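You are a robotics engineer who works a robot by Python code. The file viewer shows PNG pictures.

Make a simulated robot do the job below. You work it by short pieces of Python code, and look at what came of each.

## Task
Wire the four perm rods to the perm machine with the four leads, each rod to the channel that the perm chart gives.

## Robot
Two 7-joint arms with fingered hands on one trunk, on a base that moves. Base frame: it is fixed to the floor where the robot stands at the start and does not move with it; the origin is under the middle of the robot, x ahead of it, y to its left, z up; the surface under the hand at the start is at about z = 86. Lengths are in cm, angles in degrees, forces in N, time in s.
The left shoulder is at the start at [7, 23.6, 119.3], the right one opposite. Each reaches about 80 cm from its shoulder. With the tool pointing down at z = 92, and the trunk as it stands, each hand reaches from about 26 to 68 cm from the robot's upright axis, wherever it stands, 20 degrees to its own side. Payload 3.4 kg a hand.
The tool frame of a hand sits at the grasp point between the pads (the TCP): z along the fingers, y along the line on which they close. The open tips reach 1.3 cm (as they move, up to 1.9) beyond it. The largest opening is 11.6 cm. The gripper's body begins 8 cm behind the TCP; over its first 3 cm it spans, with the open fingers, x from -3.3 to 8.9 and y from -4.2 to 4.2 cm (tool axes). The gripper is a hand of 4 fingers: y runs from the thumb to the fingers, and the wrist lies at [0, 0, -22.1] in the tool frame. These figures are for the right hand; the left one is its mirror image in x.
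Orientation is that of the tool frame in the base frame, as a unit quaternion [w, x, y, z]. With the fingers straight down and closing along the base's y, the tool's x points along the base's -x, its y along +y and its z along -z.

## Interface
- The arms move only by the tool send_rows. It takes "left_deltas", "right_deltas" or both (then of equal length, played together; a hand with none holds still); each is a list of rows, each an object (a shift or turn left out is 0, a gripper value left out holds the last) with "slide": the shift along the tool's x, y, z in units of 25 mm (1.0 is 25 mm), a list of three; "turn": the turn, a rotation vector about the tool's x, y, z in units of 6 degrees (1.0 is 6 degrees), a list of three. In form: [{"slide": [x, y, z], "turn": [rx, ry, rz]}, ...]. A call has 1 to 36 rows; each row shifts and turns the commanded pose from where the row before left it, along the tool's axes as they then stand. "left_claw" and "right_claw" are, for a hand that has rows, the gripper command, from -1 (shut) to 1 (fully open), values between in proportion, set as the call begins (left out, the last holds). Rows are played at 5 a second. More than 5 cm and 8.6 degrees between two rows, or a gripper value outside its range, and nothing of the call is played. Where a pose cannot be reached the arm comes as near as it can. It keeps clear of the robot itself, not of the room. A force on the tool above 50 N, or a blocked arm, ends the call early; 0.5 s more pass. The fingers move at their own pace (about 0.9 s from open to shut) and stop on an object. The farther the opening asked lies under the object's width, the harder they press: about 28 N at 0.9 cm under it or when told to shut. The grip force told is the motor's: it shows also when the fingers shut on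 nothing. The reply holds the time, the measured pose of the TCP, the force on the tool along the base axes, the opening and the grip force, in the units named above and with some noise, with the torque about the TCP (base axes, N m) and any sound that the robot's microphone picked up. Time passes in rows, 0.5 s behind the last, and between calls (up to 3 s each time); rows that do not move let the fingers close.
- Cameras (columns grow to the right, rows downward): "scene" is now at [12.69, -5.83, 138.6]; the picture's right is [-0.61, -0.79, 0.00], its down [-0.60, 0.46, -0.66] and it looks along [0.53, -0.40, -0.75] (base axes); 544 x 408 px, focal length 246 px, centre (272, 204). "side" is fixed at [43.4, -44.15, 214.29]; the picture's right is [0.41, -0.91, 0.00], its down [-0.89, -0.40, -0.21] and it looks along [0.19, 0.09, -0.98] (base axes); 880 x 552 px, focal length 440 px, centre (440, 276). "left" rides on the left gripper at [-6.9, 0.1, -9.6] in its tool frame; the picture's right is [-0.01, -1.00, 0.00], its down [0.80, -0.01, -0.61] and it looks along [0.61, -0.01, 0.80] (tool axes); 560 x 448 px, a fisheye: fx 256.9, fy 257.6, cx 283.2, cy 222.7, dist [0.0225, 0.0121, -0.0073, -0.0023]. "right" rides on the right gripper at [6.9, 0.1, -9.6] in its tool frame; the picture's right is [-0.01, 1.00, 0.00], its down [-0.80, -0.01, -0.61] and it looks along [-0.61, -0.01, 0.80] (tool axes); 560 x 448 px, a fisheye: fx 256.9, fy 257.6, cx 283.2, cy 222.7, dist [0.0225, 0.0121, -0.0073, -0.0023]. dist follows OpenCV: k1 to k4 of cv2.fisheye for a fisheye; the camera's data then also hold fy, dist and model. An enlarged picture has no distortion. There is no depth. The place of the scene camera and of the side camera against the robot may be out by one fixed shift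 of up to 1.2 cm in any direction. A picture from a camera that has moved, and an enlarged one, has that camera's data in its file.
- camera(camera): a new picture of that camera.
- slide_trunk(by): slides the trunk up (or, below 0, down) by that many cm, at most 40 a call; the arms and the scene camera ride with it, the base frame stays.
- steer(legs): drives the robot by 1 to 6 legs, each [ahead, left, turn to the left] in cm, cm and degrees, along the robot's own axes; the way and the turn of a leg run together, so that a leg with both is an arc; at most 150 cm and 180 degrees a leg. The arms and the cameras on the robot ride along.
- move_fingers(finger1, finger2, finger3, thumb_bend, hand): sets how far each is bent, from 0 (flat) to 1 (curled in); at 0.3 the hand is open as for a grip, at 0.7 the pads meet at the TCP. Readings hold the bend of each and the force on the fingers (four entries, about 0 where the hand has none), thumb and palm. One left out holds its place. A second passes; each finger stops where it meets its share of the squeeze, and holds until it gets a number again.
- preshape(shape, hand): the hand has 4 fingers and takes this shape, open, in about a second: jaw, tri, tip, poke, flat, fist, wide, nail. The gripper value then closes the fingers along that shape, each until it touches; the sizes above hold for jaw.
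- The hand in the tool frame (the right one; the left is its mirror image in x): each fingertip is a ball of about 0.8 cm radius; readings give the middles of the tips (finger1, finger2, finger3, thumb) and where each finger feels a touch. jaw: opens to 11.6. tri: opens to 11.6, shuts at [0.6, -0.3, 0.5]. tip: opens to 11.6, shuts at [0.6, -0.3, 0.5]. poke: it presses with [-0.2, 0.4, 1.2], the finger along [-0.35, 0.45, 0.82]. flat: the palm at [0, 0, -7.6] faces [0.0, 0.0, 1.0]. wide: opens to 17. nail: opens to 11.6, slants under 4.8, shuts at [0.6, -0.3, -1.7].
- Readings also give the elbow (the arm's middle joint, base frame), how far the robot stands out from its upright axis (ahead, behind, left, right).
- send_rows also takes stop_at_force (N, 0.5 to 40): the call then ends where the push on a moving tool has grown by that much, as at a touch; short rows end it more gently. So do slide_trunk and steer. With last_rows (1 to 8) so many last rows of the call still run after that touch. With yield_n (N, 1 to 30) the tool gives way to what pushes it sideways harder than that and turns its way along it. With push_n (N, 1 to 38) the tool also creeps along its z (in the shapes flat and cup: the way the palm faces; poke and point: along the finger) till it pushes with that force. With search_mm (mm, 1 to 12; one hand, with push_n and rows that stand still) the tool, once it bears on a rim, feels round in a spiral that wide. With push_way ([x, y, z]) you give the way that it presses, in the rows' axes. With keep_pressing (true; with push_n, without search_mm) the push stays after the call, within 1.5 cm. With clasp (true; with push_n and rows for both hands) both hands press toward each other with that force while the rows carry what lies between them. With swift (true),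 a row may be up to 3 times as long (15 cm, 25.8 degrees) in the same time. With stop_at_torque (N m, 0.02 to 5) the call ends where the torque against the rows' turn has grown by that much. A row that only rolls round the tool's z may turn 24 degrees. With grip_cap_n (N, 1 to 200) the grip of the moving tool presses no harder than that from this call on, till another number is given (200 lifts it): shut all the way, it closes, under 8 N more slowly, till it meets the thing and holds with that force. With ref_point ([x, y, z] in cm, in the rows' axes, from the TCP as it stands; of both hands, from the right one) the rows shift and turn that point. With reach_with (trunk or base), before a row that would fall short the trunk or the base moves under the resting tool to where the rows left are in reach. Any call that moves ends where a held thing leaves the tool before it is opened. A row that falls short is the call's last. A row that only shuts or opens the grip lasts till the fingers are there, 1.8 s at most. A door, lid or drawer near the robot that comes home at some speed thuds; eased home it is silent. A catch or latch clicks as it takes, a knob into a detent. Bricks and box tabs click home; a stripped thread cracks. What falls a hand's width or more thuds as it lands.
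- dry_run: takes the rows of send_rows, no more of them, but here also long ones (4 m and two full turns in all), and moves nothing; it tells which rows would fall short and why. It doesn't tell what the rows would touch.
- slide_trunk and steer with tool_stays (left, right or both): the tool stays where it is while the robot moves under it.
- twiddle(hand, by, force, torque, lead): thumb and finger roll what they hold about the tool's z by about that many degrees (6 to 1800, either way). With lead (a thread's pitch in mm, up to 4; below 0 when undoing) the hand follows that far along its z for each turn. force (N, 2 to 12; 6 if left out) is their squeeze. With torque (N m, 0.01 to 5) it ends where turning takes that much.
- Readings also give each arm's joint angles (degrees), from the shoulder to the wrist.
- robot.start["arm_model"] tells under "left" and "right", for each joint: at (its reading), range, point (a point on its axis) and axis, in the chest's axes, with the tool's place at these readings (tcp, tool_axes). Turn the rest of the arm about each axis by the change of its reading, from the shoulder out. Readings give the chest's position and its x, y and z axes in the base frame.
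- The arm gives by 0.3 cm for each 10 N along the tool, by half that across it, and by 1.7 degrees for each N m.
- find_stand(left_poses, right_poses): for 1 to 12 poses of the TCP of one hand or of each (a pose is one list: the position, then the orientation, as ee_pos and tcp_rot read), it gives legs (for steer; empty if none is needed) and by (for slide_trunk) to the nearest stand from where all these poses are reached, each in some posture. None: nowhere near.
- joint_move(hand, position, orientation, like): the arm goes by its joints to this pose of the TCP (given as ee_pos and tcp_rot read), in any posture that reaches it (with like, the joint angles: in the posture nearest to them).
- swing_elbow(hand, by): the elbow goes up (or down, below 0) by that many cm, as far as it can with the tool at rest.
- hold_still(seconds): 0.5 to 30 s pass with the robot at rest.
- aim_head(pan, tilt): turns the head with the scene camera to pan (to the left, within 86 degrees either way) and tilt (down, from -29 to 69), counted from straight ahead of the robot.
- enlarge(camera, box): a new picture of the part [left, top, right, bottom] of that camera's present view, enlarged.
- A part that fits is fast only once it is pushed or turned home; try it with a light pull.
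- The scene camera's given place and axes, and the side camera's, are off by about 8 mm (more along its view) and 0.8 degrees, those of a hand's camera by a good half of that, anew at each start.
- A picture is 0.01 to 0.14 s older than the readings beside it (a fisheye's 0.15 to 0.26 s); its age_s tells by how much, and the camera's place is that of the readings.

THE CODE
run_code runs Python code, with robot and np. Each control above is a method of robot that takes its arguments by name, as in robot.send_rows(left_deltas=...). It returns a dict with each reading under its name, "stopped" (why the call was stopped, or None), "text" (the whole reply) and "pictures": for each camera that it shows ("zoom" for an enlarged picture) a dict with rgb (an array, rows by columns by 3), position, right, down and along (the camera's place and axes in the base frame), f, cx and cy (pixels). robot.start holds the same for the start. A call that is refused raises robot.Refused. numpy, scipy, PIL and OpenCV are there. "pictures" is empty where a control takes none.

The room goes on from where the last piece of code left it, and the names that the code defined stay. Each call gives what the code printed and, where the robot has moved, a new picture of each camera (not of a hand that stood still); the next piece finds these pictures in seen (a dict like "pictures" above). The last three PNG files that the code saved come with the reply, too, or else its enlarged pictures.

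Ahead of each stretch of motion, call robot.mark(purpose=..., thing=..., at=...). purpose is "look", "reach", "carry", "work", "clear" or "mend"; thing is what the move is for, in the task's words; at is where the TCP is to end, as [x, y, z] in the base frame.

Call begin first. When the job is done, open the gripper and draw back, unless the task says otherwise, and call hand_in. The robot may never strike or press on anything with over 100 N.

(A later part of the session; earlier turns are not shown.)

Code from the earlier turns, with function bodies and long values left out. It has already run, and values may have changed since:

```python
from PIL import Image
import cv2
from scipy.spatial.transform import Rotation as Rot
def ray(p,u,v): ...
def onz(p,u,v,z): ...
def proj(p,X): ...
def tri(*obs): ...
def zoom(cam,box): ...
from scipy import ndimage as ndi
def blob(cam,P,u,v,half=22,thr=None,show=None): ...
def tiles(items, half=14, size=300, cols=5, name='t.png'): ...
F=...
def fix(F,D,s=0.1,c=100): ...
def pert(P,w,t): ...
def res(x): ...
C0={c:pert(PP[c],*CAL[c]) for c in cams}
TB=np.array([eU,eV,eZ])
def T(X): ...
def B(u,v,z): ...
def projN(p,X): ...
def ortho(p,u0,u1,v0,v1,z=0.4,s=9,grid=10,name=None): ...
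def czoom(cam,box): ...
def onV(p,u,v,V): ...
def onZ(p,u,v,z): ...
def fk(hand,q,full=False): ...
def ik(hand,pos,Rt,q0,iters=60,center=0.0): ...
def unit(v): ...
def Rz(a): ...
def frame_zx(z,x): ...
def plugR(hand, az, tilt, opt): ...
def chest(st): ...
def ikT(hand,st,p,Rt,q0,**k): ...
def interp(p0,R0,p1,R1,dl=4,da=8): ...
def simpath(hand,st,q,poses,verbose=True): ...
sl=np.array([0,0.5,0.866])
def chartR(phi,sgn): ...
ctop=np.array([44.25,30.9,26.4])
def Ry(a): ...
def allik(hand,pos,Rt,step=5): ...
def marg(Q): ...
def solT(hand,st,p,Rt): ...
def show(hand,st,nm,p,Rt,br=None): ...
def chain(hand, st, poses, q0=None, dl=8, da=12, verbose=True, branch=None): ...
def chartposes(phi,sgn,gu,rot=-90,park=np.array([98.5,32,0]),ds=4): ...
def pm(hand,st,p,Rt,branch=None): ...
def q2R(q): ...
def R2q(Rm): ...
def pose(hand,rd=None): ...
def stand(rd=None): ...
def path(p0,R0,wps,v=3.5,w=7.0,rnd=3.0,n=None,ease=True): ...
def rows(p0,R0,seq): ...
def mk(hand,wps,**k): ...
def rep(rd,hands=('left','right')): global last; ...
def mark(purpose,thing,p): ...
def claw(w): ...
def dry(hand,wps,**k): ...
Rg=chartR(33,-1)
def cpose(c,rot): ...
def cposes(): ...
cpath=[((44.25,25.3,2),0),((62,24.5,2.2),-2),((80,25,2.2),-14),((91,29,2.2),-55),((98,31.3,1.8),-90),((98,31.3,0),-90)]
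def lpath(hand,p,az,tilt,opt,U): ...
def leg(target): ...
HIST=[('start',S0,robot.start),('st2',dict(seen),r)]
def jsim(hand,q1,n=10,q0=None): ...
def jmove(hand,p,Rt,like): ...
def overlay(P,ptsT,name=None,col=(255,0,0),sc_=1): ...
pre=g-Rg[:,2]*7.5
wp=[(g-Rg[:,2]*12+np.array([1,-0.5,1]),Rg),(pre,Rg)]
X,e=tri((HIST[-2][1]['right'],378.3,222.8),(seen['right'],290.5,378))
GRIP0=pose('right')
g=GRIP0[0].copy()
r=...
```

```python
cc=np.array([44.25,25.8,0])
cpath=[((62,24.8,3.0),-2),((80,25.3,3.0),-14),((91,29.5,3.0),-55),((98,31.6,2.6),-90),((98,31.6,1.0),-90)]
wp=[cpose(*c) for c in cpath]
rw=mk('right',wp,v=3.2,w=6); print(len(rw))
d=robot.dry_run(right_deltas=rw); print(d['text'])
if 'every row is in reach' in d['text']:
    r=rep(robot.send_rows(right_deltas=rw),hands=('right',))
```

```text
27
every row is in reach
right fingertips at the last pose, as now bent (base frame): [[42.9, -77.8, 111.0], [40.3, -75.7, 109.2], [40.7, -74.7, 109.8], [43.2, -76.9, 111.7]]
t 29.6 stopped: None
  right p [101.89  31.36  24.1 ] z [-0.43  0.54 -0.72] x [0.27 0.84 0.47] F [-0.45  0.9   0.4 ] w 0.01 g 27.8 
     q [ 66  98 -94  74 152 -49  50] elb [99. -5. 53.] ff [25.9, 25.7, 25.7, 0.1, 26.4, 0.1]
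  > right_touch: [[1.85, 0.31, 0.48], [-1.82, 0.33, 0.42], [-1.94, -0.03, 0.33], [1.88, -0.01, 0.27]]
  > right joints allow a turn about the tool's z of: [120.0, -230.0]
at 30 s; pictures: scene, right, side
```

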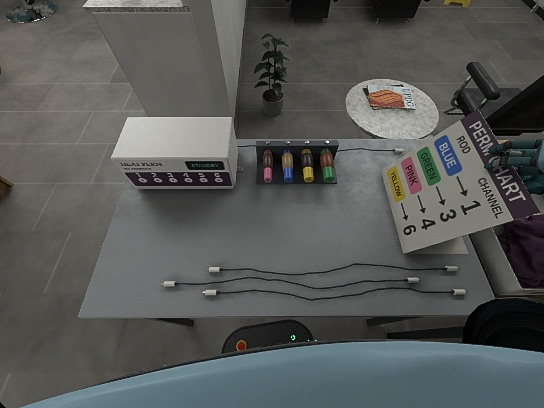

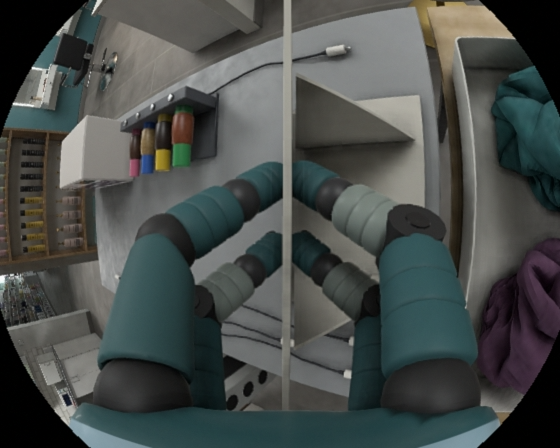

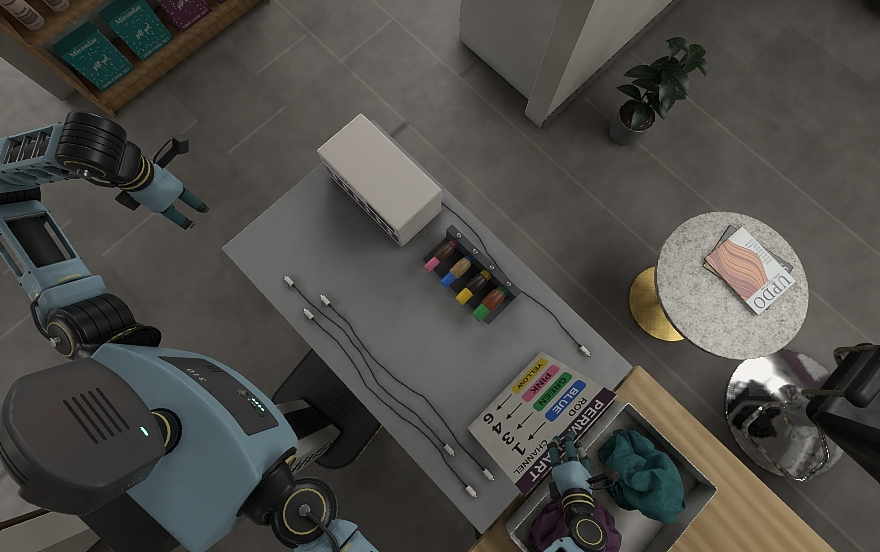

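```python
HIST.append(('chartPark',dict(seen),r))
p,Rm=pose('right')
r=rep(robot.send_rows(right_deltas=mk('right',[(p+[0,0,-1.3],Rm)],v=0.35,ease=False),stop_at_force=4),hands=('right',))
```

```text
t 30.6 stopped: stopped in row 3 (right hand): the force on the tool changed by as much as was asked; the commanded pose now lies on the row's line, as far along as the tool got
  right p [101.94  31.39  24.09] z [-0.43  0.54 -0.72] x [0.27 0.84 0.47] F [-1.37  0.22 -0.2 ] w 0.01 g 27.5 
     q [ 66  98 -94  74 152 -49  50] elb [100.  -6.  53.] ff [25.6, 26.1, 26.2, 0.0, 26.1, 0.0]
  > right_touch: [[1.92, 0.3, 0.42], [-1.86, 0.24, 0.38], [-1.89, 0.04, 0.29], [1.93, 0.04, 0.29]]
  > right joints allow a turn about the tool's z of: [120.0, -220.0]
  > stopped in row 3 (right hand): the force on the tool changed by as much as was asked; the commanded pose now lies on the row's line, as far along as the tool got
at 31 s; pictures: scene, side
```

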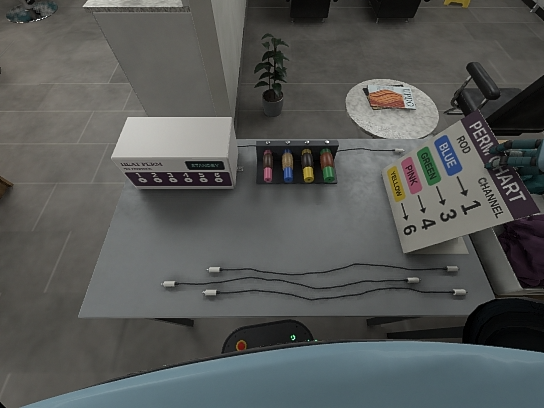

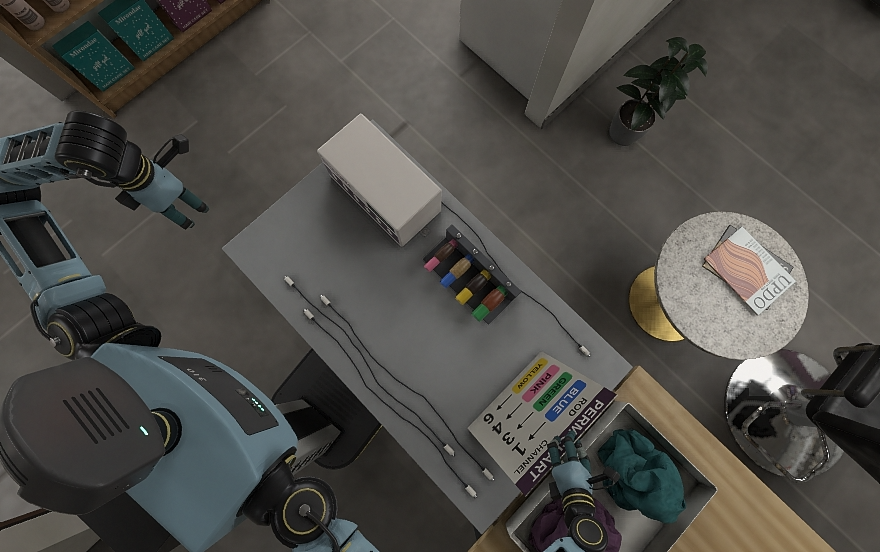

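```python
GRIP1=pose('right'); p,Rm=GRIP1
mark('clear','perm chart',p-Rm[:,2]*7)
r=rep(robot.send_rows(right_deltas=[{}],right_claw=claw(3.6)),hands=('right',))
RD=plugR('right',0,0,1)
wp=[(p-Rm[:,2]*7.5,Rm),(np.array([103,29,34.5]),Rot.from_rotvec(0.3*Rot.from_matrix(RD@Rm.T).as_rotvec()).as_matrix()@Rm),(np.array([94.8,32.6,34]),RD)]
print(np.degrees(Rot.from_matrix(RD@Rm.T).as_rotvec()))
dry('right',wp)
ST1=(61,-9,22,127)
show('right',stand(),'ready',*wp[-1])
for z in (21,8,1.3): show('right',ST1,'D',(94.5,55.4,z),RD)
```

```text
t 32.4 stopped: None
  right p [101.94  31.48  24.05] z [-0.43  0.54 -0.72] x [0.27 0.84 0.47] F [ 0.46 -0.36 -0.4 ] w 3.73 g 0.0 
     q [ 66  98 -94  74 152 -49  51] elb [100.  -6.  53.] ff [0.0, 0.1, 0.1, 0.0, 0.1, 0.1]
  > left_mean force: [-0.02, -0.06, -0.1]
  > right_mean force: [0.27, 0.14, 0.25]
  > right joints allow a turn about the tool's z of: [120.0, -230.0]
[ -1.87 -49.24  93.83]
every row is in reach
right fingertips at the last pose, as now bent (base frame): [[48.3, -69.2, 120.3], [46.9, -72.7, 120.3], [42.0, -70.8, 120.3], [43.4, -67.3, 120.2]]
ready    L=47
      N+ m=25 n=31 [122   2 122  82  50  68 122] elb [72 15 66]
      N- m=25 n=33 [ 122    2  122   82 -130  -68  -58] elb [72 15 66]
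D        L=51
      N+ m=30 n=38 [113   7 116  67  57  75 137] elb [76 32 50]
      N- m=30 n=39 [ 113    7  116   67 -123  -75  -43] elb [76 32 50]
D        L=52
      N+ m=30 n=43 [ 92   7 114  63  77  70 134] elb [76 33 40]
      N- m=42 n=57 [  84   71 -102   63   96  -73   14] elb [99 26 39]
D        L=54
      N+ m=33 n=39 [ 80  10 112  55  86  68 136] elb [77 33 35]
      N- m=49 n=58 [ 70  65 -95  55  97 -66  11] elb [97 27 35]
at 32 s; pictures: scene, right, side
```

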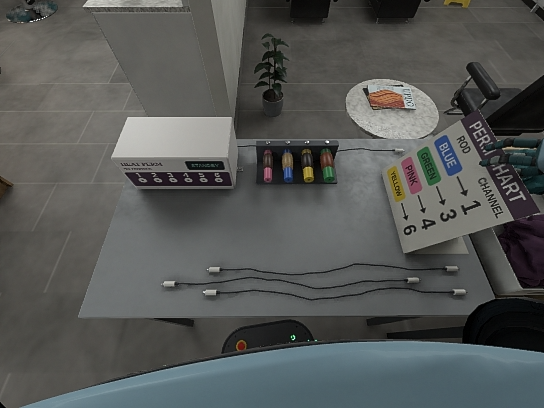

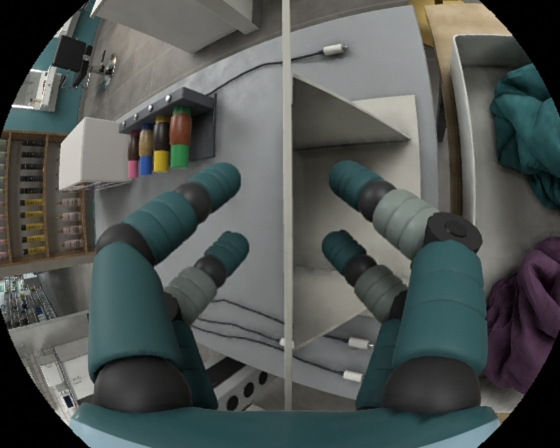

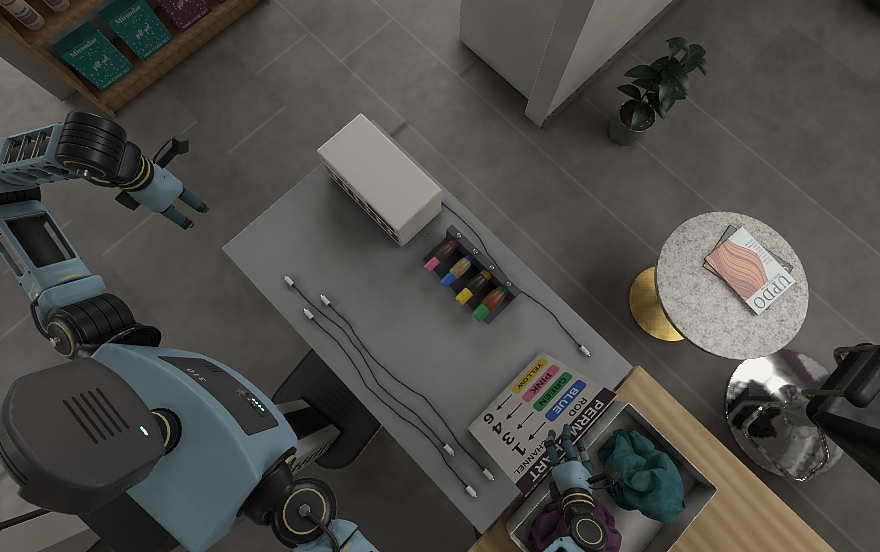

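```python
wp[0]=(p-Rm[:,2]*9,Rm); wp[1]=(np.array([104,27.5,34.5]),wp[1][1])
r=rep(robot.send_rows(right_deltas=mk('right',wp)),hands=('right',))
```

```text
t 36.9 stopped: None
  right p [94.57 32.59 34.05] z [ 0.  0. -1.] x [-1.    0.01  0.  ] F [ 0.27 -0.43 -0.5 ] w 3.73 g 0.1 
     q [ 70  80 -60  84  85 -99  11] elb [97.  3. 52.] ff [0.0, 0.0, 0.0, 0.0, 0.1, 0.1]
  > right joints allow a turn about the tool's z of: [160.0, -180.0]
at 37 s; pictures: scene, right, side
```

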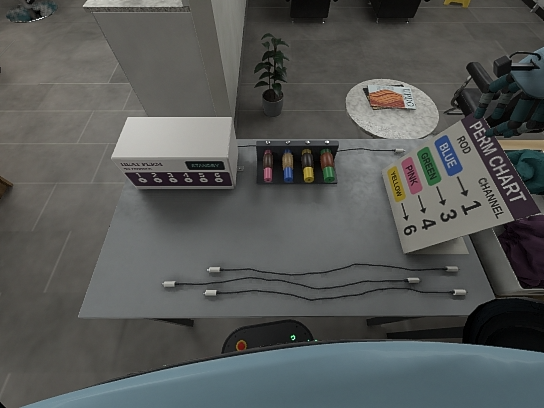

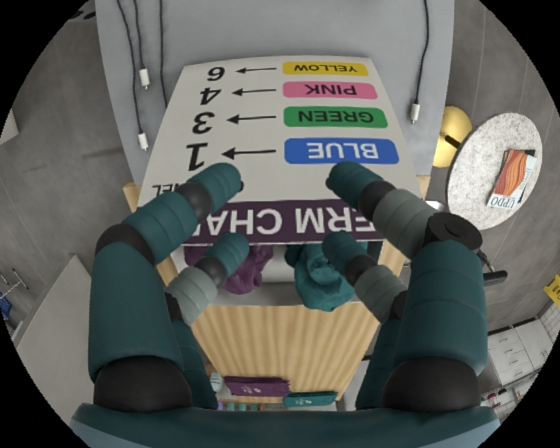

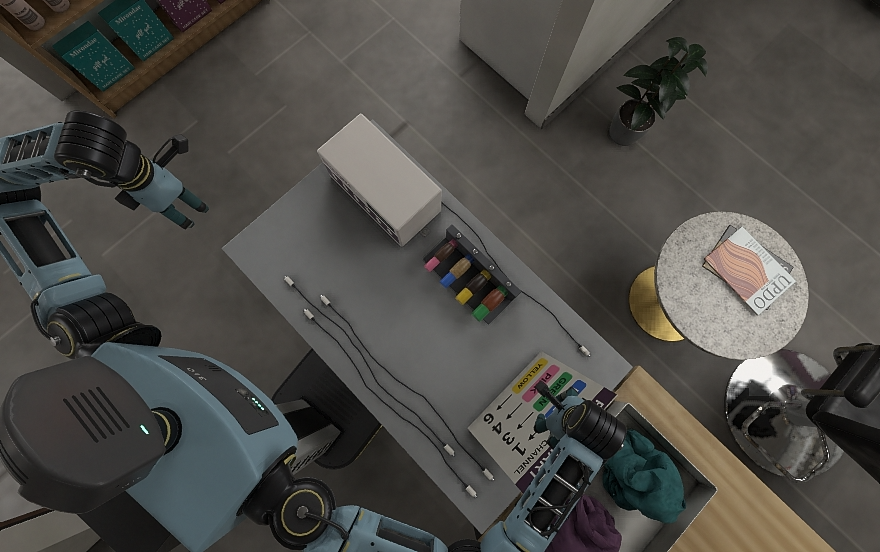

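```python
HIST.append(('readyD',dict(seen),r))
zM=zoom('scene',[120,130,240,200]); zR=zoom('scene',[250,130,345,195]); zRs=zoom('side',[405,215,525,330])
HIST.append(('zooms',{'M':zM,'R':zR,'Rs':zRs},r))
```

```text
at 37 s; pictures: 137_zoom.png, 138_zoom.png, 139_zoom.png
```

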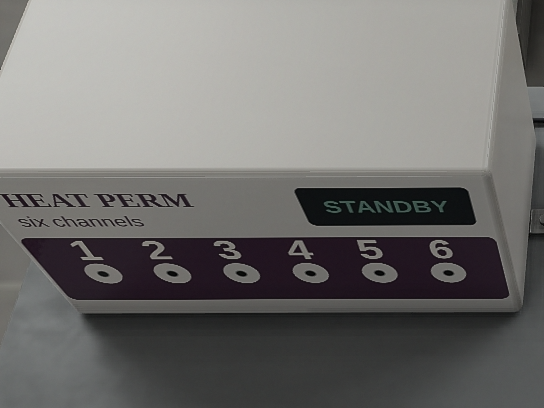

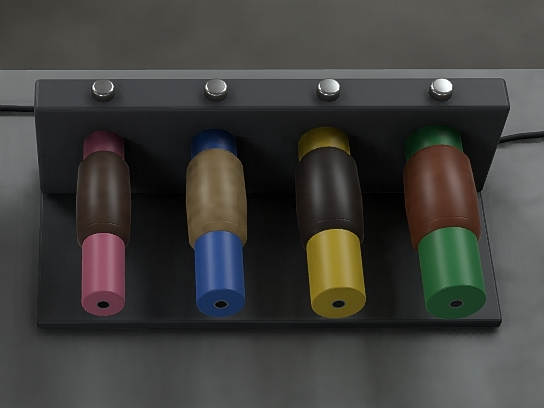

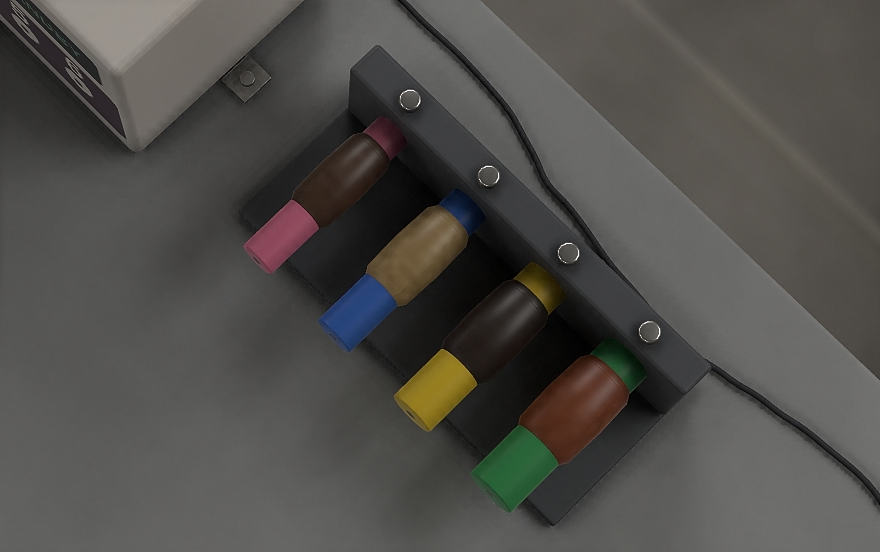

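```python
ST1=(61,-8.5,22,129)
mark('reach','fourth lead (behind the rack)',(94.5,55.3,1.4))
r=rep(robot.steer(legs=[leg(ST1)]),hands=('right',)); print(stand())
if not r['stopped']:
    r=rep(robot.slide_trunk(by=-10.5),hands=('right',)); print(stand())
```

```text
t 39.1 stopped: None
  right p [92.8  51.77 34.17] z [ 0.  0. -1.] x [-0.97 -0.23 -0.  ] F [-0.59  0.41  0.8 ] w 3.73 g 0.1 
     q [ 70  80 -60  84  85 -99  11] elb [102.  23.  52.] ff [0.0, 0.1, 0.0, 0.1, 0.0, 0.0]
(np.float64(61.25542379496137), np.float64(-8.850552544172688), np.float64(21.27647413111346), 139.55)
t 41.1 stopped: None
  right p [92.88 52.   23.81] z [ 0.  0. -1.] x [-0.97 -0.23 -0.  ] F [-0.02 -0.22  0.6 ] w 3.73 g 0.0 
     q [ 68  80 -59  84  85 -99  11] elb [103.  23.  41.] ff [0.1, 0.0, 0.0, 0.0, 0.0, 0.1]
(np.float64(61.25542379496137), np.float64(-8.850552544172688), np.float64(21.27647413111346), 129.14)
at 41 s; pictures: scene, right, left, side
```

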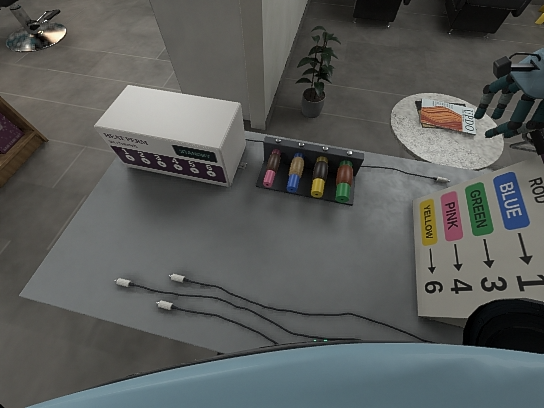

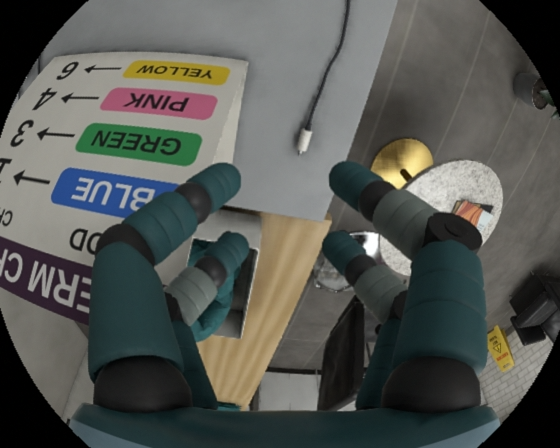

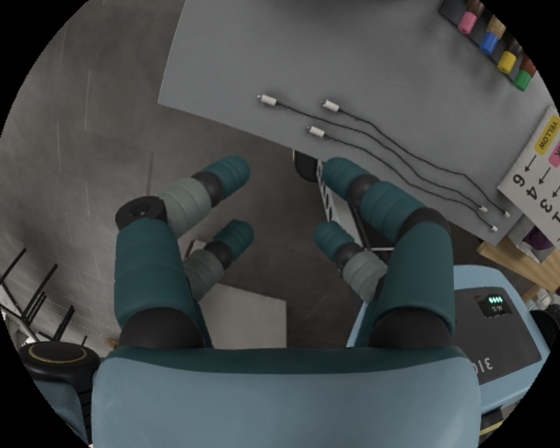

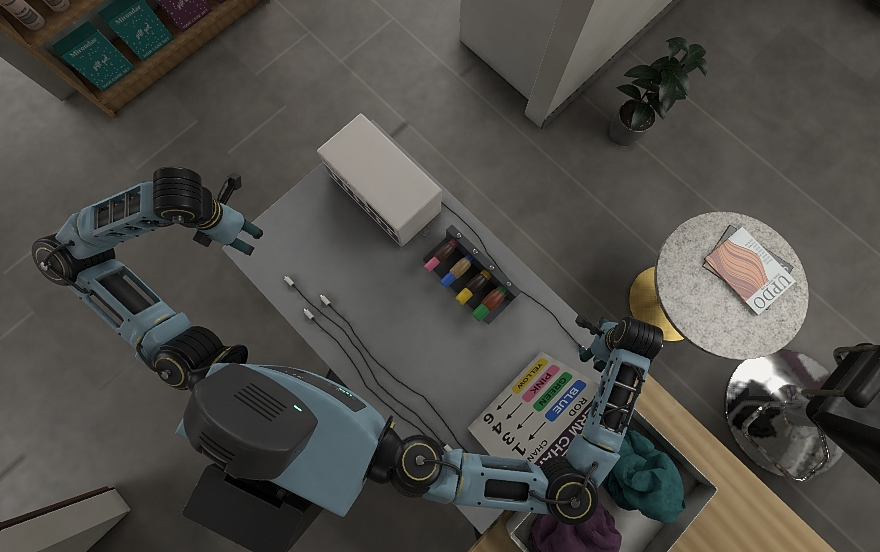

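```python
HIST.append(('aboveD',dict(seen),r))
r=rep(robot.swing_elbow(hand='right',by=9),hands=('right',))
def toolcam(P,hand,rd):
    # the picture's camera expressed in the tool frame
    Rt=q2R(rd[hand+'_tcp_rot']); p=np.array(rd[hand+'_ee_pos']); Q=dict(P)
    Q['position']=Rt.T@(np.array(P['position'])-p)
    for k in('right','down','along'): Q[k]=Rt.T@np.array(P[k])
    return Q
def ball(im,P,c,rad,s=1,col=(255,0,0)):
    d=unit(np.array(c)-P['position']); a=unit(np.cross(d,[0.3,0.5,0.8])); b=np.cross(d,a)
    D=np.linalg.norm(np.array(c)-P['position']); r2=rad*D/np.sqrt(D*D-rad*rad)
    pts=[(proj(P,np.array(c)+r2*(a*np.cos(t)+b*np.sin(t)))+0.5)*s-0.5 for t in np.linspace(0,6.283,40)]
    for q in pts: cv2.circle(im,(int(round(q[0])),int(round(q[1]))),1,col,-1)
def gam(P,s=1,g=0.7):
    im=np.clip(255*(P['rgb']/255.)**g,0,255).astype(np.uint8).copy()
    return im if s==1 else cv2.resize(im,None,fx=s,fy=s,interpolation=cv2.INTER_CUBIC)
z=zoom('right',[180,100,390,290]); Zt=toolcam(z,'right',r)
print({k:Zt[k] for k in('position','right','down','along','f','cx','cy')}, r['right_fingertips'])
im=gam(z,1.8)
for c in r['right_fingertips']: ball(im,Zt,c,0.8,1.8)
Image.fromarray(im).save('o1.png'); zD=z; rD=r
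```

```text
t 43.0 stopped: None
  right p [92.81 52.03 23.79] z [ 0.  0. -1.] x [-0.97 -0.23 -0.  ] F [0.56 0.22 0.  ] w 3.73 g 0.0 
     q [ 138   77 -140   84  100  -88   11] elb [102.  23.  47.] ff [0.0, 0.0, 0.0, 0.0, 0.0, 0.1]
  > right hand out of reach, approached as far as the arm can: row 1
{'position': array([ 7.02,  0.08, -9.45]), 'right': array([-0.01,  1.  , -0.  ]), 'down': array([-0.8 , -0.01, -0.61]), 'along': array([-0.61, -0.01,  0.8 ]), 'f': 600.5, 'cx': 274.5, 'cy': 358.6} [[1.9, 2.59, 0.43], [-1.91, 2.62, 0.42], [-1.95, -2.65, 0.35], [1.95, -2.56, 0.44]]
at 43 s; pictures: scene, side, o1.png
```

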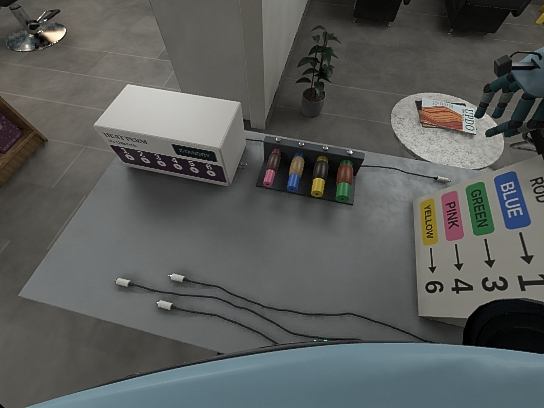

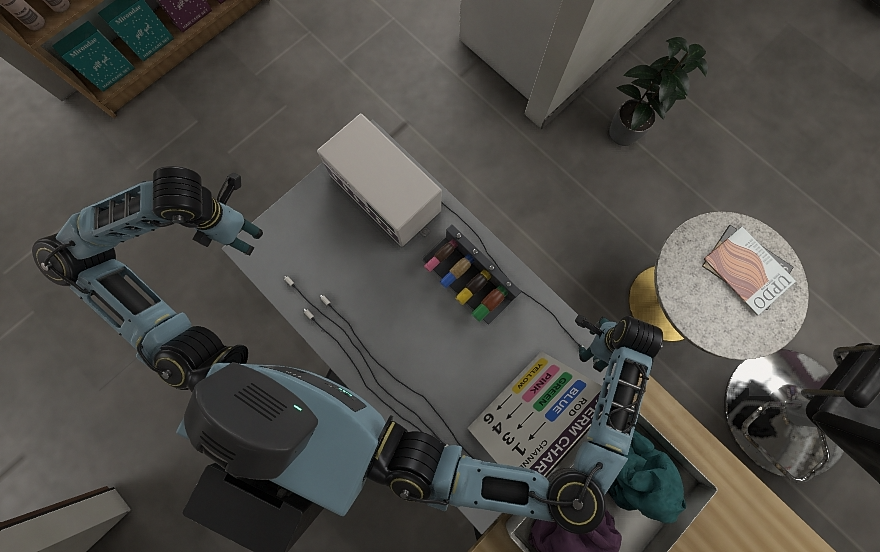

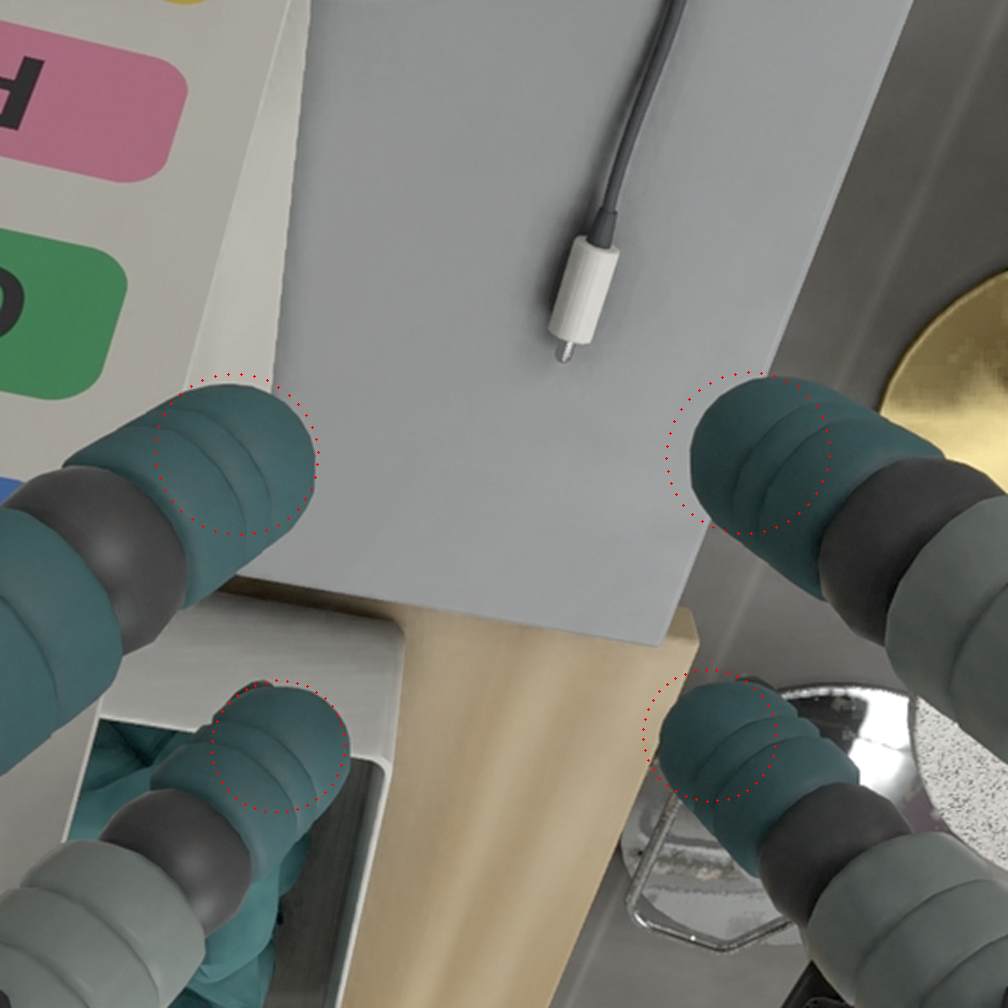

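```python
st=stand()
# parked chart: face corners
def chart_pts():
    out=[]
    for a in np.linspace(-15,15,16):
        for s in np.linspace(0,30,16):
            q=np.array([44.25+a,16.2,0.5])+sl*s
            out.append(np.array([98,31.6,0])+Rz(-90)@(q-cc))
    return np.array(out)
CP=chart_pts()
def segd(a,b,P):
    t=np.clip((P-a)@(b-a)/((b-a)@(b-a)),0,1); return np.linalg.norm(P-a-t[:,None]*(b-a),axis=1).min()
for zz_ in (12,1.3):
    p=np.array([94.6,55.3,zz_]); Q,E,L=solT('right',st,p,RD); m=(Q[:,5]<0)&(Q[:,1]<90)&(Q[:,2]<0)&(E[:,2]>30)
    print(L)
    for q,e in list(zip(Q[m],E[m]))[::2]: print(np.round(q).astype(int),np.round(e),'clear %.1f'%segd(e,p+[0,0,22.1],CP))
for n,(u,v) in {'rear':(599,243),'front':(569,338),'tip':(562,360)}.items(): print(n,onZ(zD,(u+.5)/1.8-.5,(v+.5)/1.8-.5,0.72))
print(tri((zD,584/1.8,290/1.8),(C0['side'],*F['D2']['side'])))
```

```text
51.66794088378957
[ 113   65 -143   65  114  -66   12] [98. 27. 45.] clear 13.1
[ 103   69 -125   65  105  -71   14] [99. 27. 43.] clear 12.6
[  88   71 -103   65   96  -76   15] [100.  26.  41.] clear 12.1
[ 70  71 -78  65  87 -81  15] [100.  26.  39.] clear 11.6
[ 55  69 -56  65  79 -86  15] [100.  25.  37.] clear 10.8
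[ 45  65 -38  65  70 -91  13] [99. 25. 34.] clear 9.2
[ 38  60 -24  65  61 -96  11] [98. 25. 32.] clear 8.0
[  35   55  -13   65   52 -100    8] [97. 25. 31.] clear 7.8
54.386699217669566
[  91   56 -141   52  127  -53    5] [94. 30. 40.] clear 8.5
[  85   59 -127   52  116  -57    7] [95. 29. 39.] clear 8.2
[  77   61 -111   52  106  -61    9] [96. 28. 38.] clear 7.8
[ 67  62 -94  52  97 -65  10] [97. 28. 36.] clear 7.4
[ 57  62 -76  52  88 -69  10] [97. 27. 35.] clear 7.1
[ 49  60 -60  52  79 -73  10] [97. 26. 33.] clear 6.9
[ 42  57 -45  52  70 -77   9] [96. 26. 31.] clear 6.8
rear [94.94 55.75  0.72]
front [97.93 55.63  0.72]
tip [98.67 55.6   0.72]
(array([ 66.09, -80.83,  84.29]), [0.29, 0.29])
at 43 s; pictures: none, as the robot has not moved
```

```python
RD=plugR('right',-2,0,1)
wp=[(np.array([94.0,55.2,14]),RD),(np.array([94.4,55.5,5.5]),RD)]
d=robot.dry_run(right_deltas=mk('right',wp)); print(d['text'])
r=rep(robot.send_rows(right_deltas=mk('right',wp),right_claw=claw(2.8)),hands=('right',))
cs=[robot.camera(camera='right') for i in range(5)]
print(cs[0].keys())
for c in cs: print(c['pictures']['right']['position'],c['pictures']['right']['along'].round(4).tolist(),c.get('clock'))
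```

```text
every row is in reach
right fingertips at the last pose, as now bent (base frame): [[69.7, -77.4, 91.6], [68.2, -80.8, 91.6], [63.5, -78.8, 91.6], [65.0, -75.3, 91.6]]
t 44.8 stopped: None
  right p [94.47 55.18  5.42] z [-0. -0. -1.] x [-1.    0.03  0.  ] F [-0.45  0.04  0.6 ] w 2.86 g 0.0 
     q [  91   66 -122   62  106  -63   15] elb [98. 28. 41.] ff [0.0, 0.0, 0.1, 0.1, 0.1, 0.0]
  > right joints allow a turn about the tool's z of: [160.0, -180.0]
dict_keys(['stopped', 'text', 'taken', 'pictures'])
[ 69.09 -71.61 101.46] [-0.2412, -0.5548, -0.7962] None
[ 69.09 -71.61 101.46] [-0.2412, -0.5548, -0.7962] None
[ 69.09 -71.61 101.46] [-0.2412, -0.5548, -0.7962] None
[ 69.09 -71.61 101.46] [-0.2412, -0.5548, -0.7962] None
[ 69.09 -71.61 101.46] [-0.2412, -0.5548, -0.7962] None
at 45 s; pictures: scene, right, side
```

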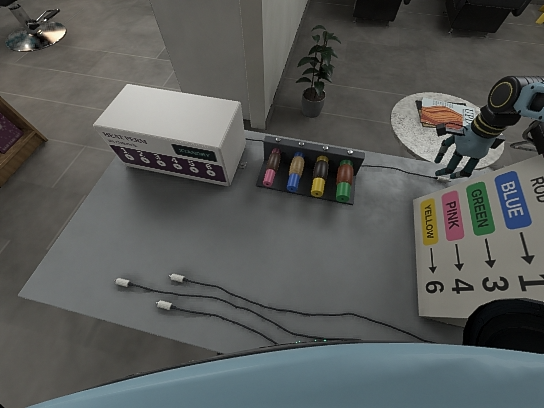

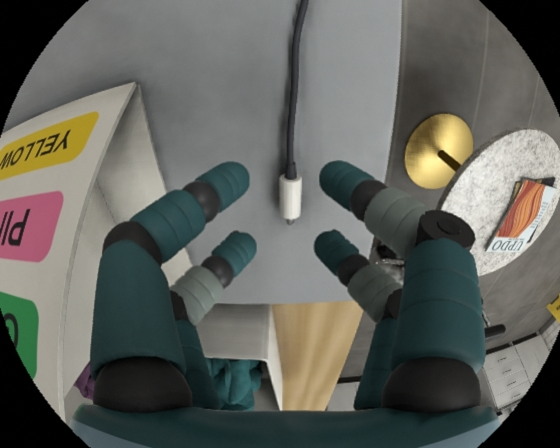

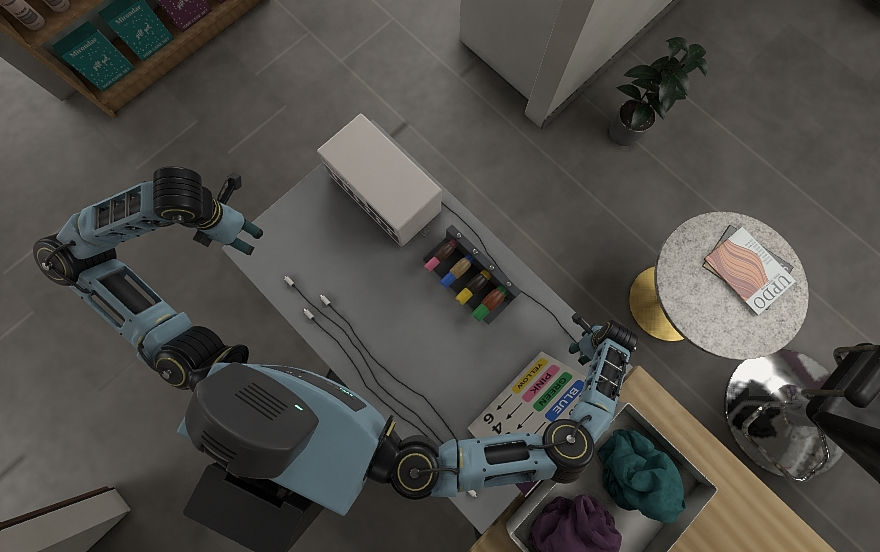

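```python
HIST.append(('nearD',dict(seen),r))
for nm,S,rd in HIST:
    if 'right' in S:
        t=toolcam(S['right'],'right',rd); print(nm,t['position'].round(3).tolist(),t['along'].round(4).tolist(),t['right'].round(4).tolist())
zD2=zoom('right',[222,140,352,270]); rD2=r
im=gam(zD2,1.8); Zt=toolcam(zD2,'right',r)
for c in r['right_fingertips']: ball(im,Zt,c,0.8,1.8)
Image.fromarray(im).save('o1.png'); print(zD2['f'],r['right_fingertips'])
```

```text
start [6.92, 0.065, -9.65] [-0.6067, -0.0043, 0.7949] [-0.0075, 1.0, -0.0004]
st2 [6.95, 0.085, -9.584] [-0.6067, -0.005, 0.7948] [-0.0069, 1.0, 0.0011]
preChart [6.887, 0.136, -9.663] [-0.607, -0.0076, 0.7947] [-0.0109, 0.9999, 0.0014]
preChart2 [6.856, 0.093, -9.481] [-0.6082, -0.0052, 0.7938] [-0.0098, 0.9999, -0.0011]
chartGrip [6.997, 0.096, -9.552] [-0.6079, -0.0049, 0.794] [-0.0105, 0.9999, -0.002]
chartPark [6.841, 0.123, -9.444] [-0.6052, -0.0043, 0.796] [-0.0078, 0.9999, -0.0004]
readyD [7.034, 0.162, -9.57] [-0.606, -0.0056, 0.7954] [-0.0093, 1.0, 0.0]
aboveD [7.013, 0.08, -9.45] [-0.6055, -0.0054, 0.7958] [-0.0122, 0.9999, -0.0026]
nearD [7.003, 0.014, -9.375] [-0.6067, -0.0026, 0.7949] [-0.0085, 0.9999, -0.0032]
1048.4 [[1.84, 2.16, 0.55], [-1.9, 2.3, 0.52], [-1.88, -2.17, 0.42], [1.87, -2.26, 0.52]]
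at 45 s; pictures: o1.png
```

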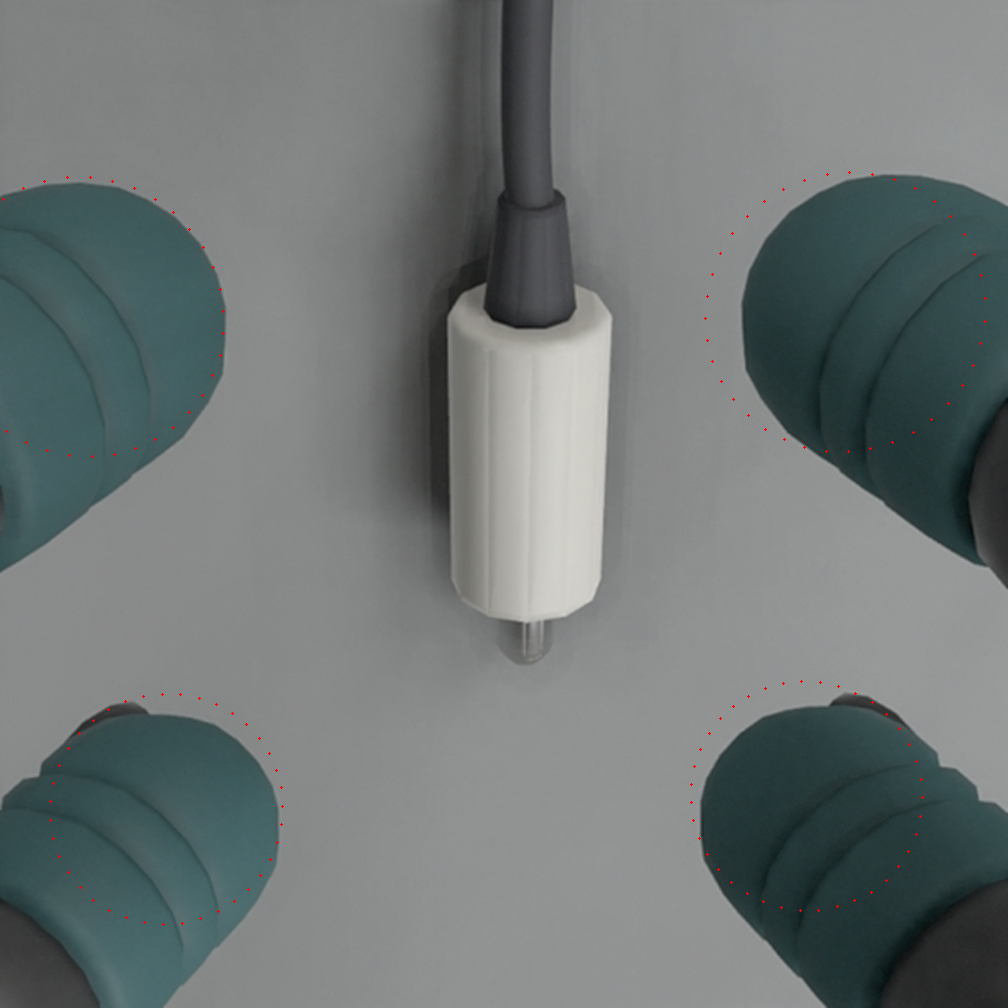

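```python
def rays(P,uv):
    uv=np.array(uv,float).reshape(-1,2)
    if P.get('model')=='fisheye':
        K=np.array([[P['f'],0,P['cx']],[0,P['fy'],P['cy']],[0,0,1]])
        xy=cv2.fisheye.undistortPoints(uv[None],K,np.array(P['dist'],float).reshape(4,1))[0]
    else: xy=np.c_[(uv[:,0]-P['cx'])/P['f'],(uv[:,1]-P['cy'])/P['f']]
    d=xy[:,:1]*P['right']+xy[:,1:]*P['down']+P['along']; return d/np.linalg.norm(d,axis=1,keepdims=True)
def sides(P,a,b,hw,t0=0.15,t1=0.85,n=20):
    # side edges of a bright cylinder whose axis runs from pixel a to pixel b, half width about hw px
    g=ndi.gaussian_filter(P['rgb'].astype(float).mean(2),0.8); a=np.array(a,float);b=np.array(b,float)
    t=unit(b-a); nn=np.array([-t[1],t[0]]); out=[]
    for sg in(1,-1):
        pts=[]
        for s in np.linspace(t0,t1,n):
            o=np.arange(hw*0.72,hw*1.3,0.1); q=a+(b-a)*s+sg*o[:,None]*nn
            pr=ndi.map_coordinates(g,[q[:,1],q[:,0]],order=3,prefilter=False); i=np.argmin(np.gradient(pr)); pts.append(q[i])
        out.append(np.array(pts))
    return out
def planes(P,ed):
    N=[]
    for e in ed:
        d=rays(P,e); n_=np.linalg.svd(d)[2][2]; r_=np.abs(d@n_); d=d[r_<=np.percentile(r_,80)]; N.append(np.linalg.svd(d)[2][2])
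    if N[0]@N[1]<0: N[1]=-N[1]
    return np.arccos(np.clip(N[0]@N[1],-1,1))/2, unit(N[0]+N[1]), unit(np.cross(N[0],N[1]))
s=1/1.8
a1,n1,d1=planes(zD,sides(zD,(599*s,243*s),(569*s,338*s),21.5*s))
a2,n2,d2=planes(zD2,sides(zD2,(529*s,320*s),(526*s,580*s),79*s))
c1=T(zD['position']);c2=T(zD2['position']); print(c1,c2,np.degrees([a1,a2]),TB@d2)
for z in (0.2,0.5,0.72,1.0,1.3):
    print(z,2*np.sin(a1)*np.hypot(c1[2]-z,c1[1]-55.7),2*np.sin(a2)*np.hypot(c2[2]-z,c2[1]-55.7))
for n,(ua,va,ub,vb) in {'rear':(599,243,530,316),'tip':(562.5,356,526,640),'relief':(607,214,532,200)}.items():
    X,e=tri((zD,ua*s,va*s),(zD2,ub*s,vb*s)); print(n,T(X),e,onZ(zD2,ub*s,vb*s,0.72))
print('front',onZ(zD2,526*s,572*s,0.72))
```

```text
[85.95 50.5  33.23] [87.49 55.45 14.81] [1.23 2.75] [ 1.   -0.04  0.01]
0.2 1.4308774701101015 1.4022461712652536
0.5 1.4181984914483847 1.3734686188355754
0.72 1.4089023877059785 1.3523651982967448
1.0 1.397073256515671 1.325506452078013
1.3 1.3844020820929535 1.2967294249347503
rear [94.93 55.71  0.57] [0.1, 0.1] [94.79 55.62  0.72]
tip [98.79 55.61 -0.03] [0.11, 0.11] [98.15 55.51  0.72]
relief [94.2  55.78 -0.04] [0.14, 0.14] [93.77 55.66  0.72]
front [97.38 55.53  0.72]
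at 45 s; pictures: none, as the robot has not moved
```

```python
p,Rm=pose('right')
tgt=p+Rm[:,1]*0.38+np.array([0.1,0,0]); tgt[2]=1.8
rw=mk('right',[(np.array([tgt[0],tgt[1],3.4]),Rm),(tgt,Rm)],v=1.0,rnd=0.5)
rw+=[{'slide':[0,0,0.16/2.5]}]*11
r=rep(robot.send_rows(right_deltas=rw,stop_at_force=2.5),hands=('right',))
zD3=zoom('right',[222,150,352,280]); rD3=r; print(T(zD3['position']),r['right_fingertips'])
```

```text
t 48.7 stopped: stopped in row 15 (right hand): the force on the tool changed by as much as was asked; the commanded pose now lies on the row's line, as far along as the tool got
  right p [94.47 55.79  0.66] z [-0. -0. -1.] x [-1.    0.04  0.  ] F [0.06 0.13 0.7 ] w 2.86 g 0.1 
     q [  80   60 -119   52  111  -58   11] elb [96. 29. 38.] ff [0.0, 0.2, 0.0, 0.0, 0.0, 0.0]
  > right joints allow a turn about the tool's z of: [160.0, -180.0]
  > stopped in row 15 (right hand): the force on the tool changed by as much as was asked; the commanded pose now lies on the row's line, as far along as the tool got
[87.56 56.13 10.24] [[1.84, 2.16, 0.55], [-1.9, 2.3, 0.52], [-1.88, -2.17, 0.42], [1.87, -2.26, 0.52]]
at 49 s; pictures: scene, right, side, 156_zoom.png
```

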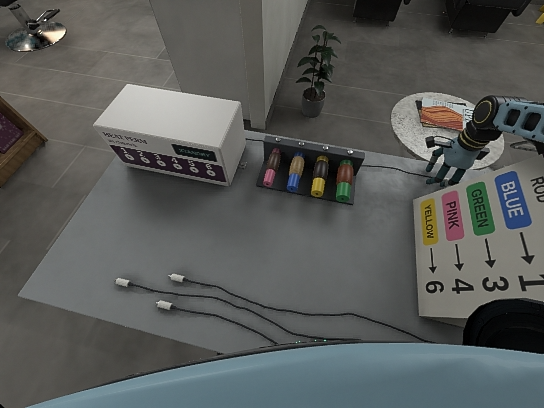

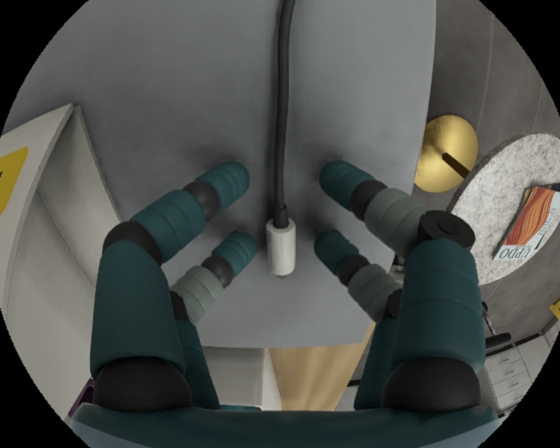

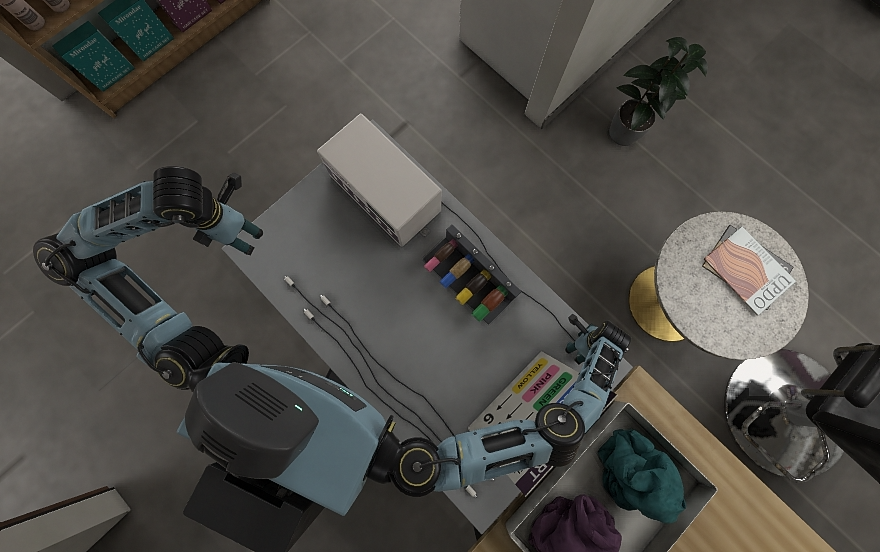

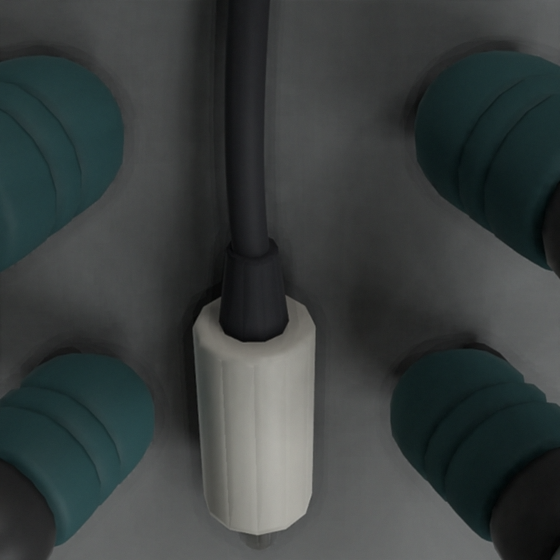

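```python
HIST.append(('atD',dict(seen),r))
r=rep(robot.send_rows(right_deltas=[{}],right_claw=-1),hands=('right',))
zD4=zoom('right',[222,160,352,290]); rD4=r; print(T(zD4['position']),r['right_fingertips'],r['right_bend'])
```

```text
t 49.8 stopped: None
  right p [94.53 55.87  0.79] z [-0. -0. -1.] x [-1.    0.04  0.  ] F [-0.33  0.84  1.9 ] w 0.52 g 0.1 
     q [  80   60 -119   52  111  -58   11] elb [96. 29. 38.] ff [0.0, 3.1, 1.2, 0.0, 0.0, 0.0]
  > left_mean force: [-0.02, -0.23, 0.2]
  > right_mean force: [0.06, 0.06, 0.29]
  > right_touch: [-, [-1.88, 0.99, 0.95], [-1.89, -0.81, 0.59], -]
  > right joints allow a turn about the tool's z of: [160.0, -180.0]
[87.61 56.2  10.34] [[1.91, 0.97, 0.46], [-1.87, 1.21, 0.53], [-1.93, -1.48, 0.59], [1.89, -0.96, 0.54]] [0.68, 0.67, 0.65, 0.69]
at 50 s; pictures: scene, right, side, 159_zoom.png
```

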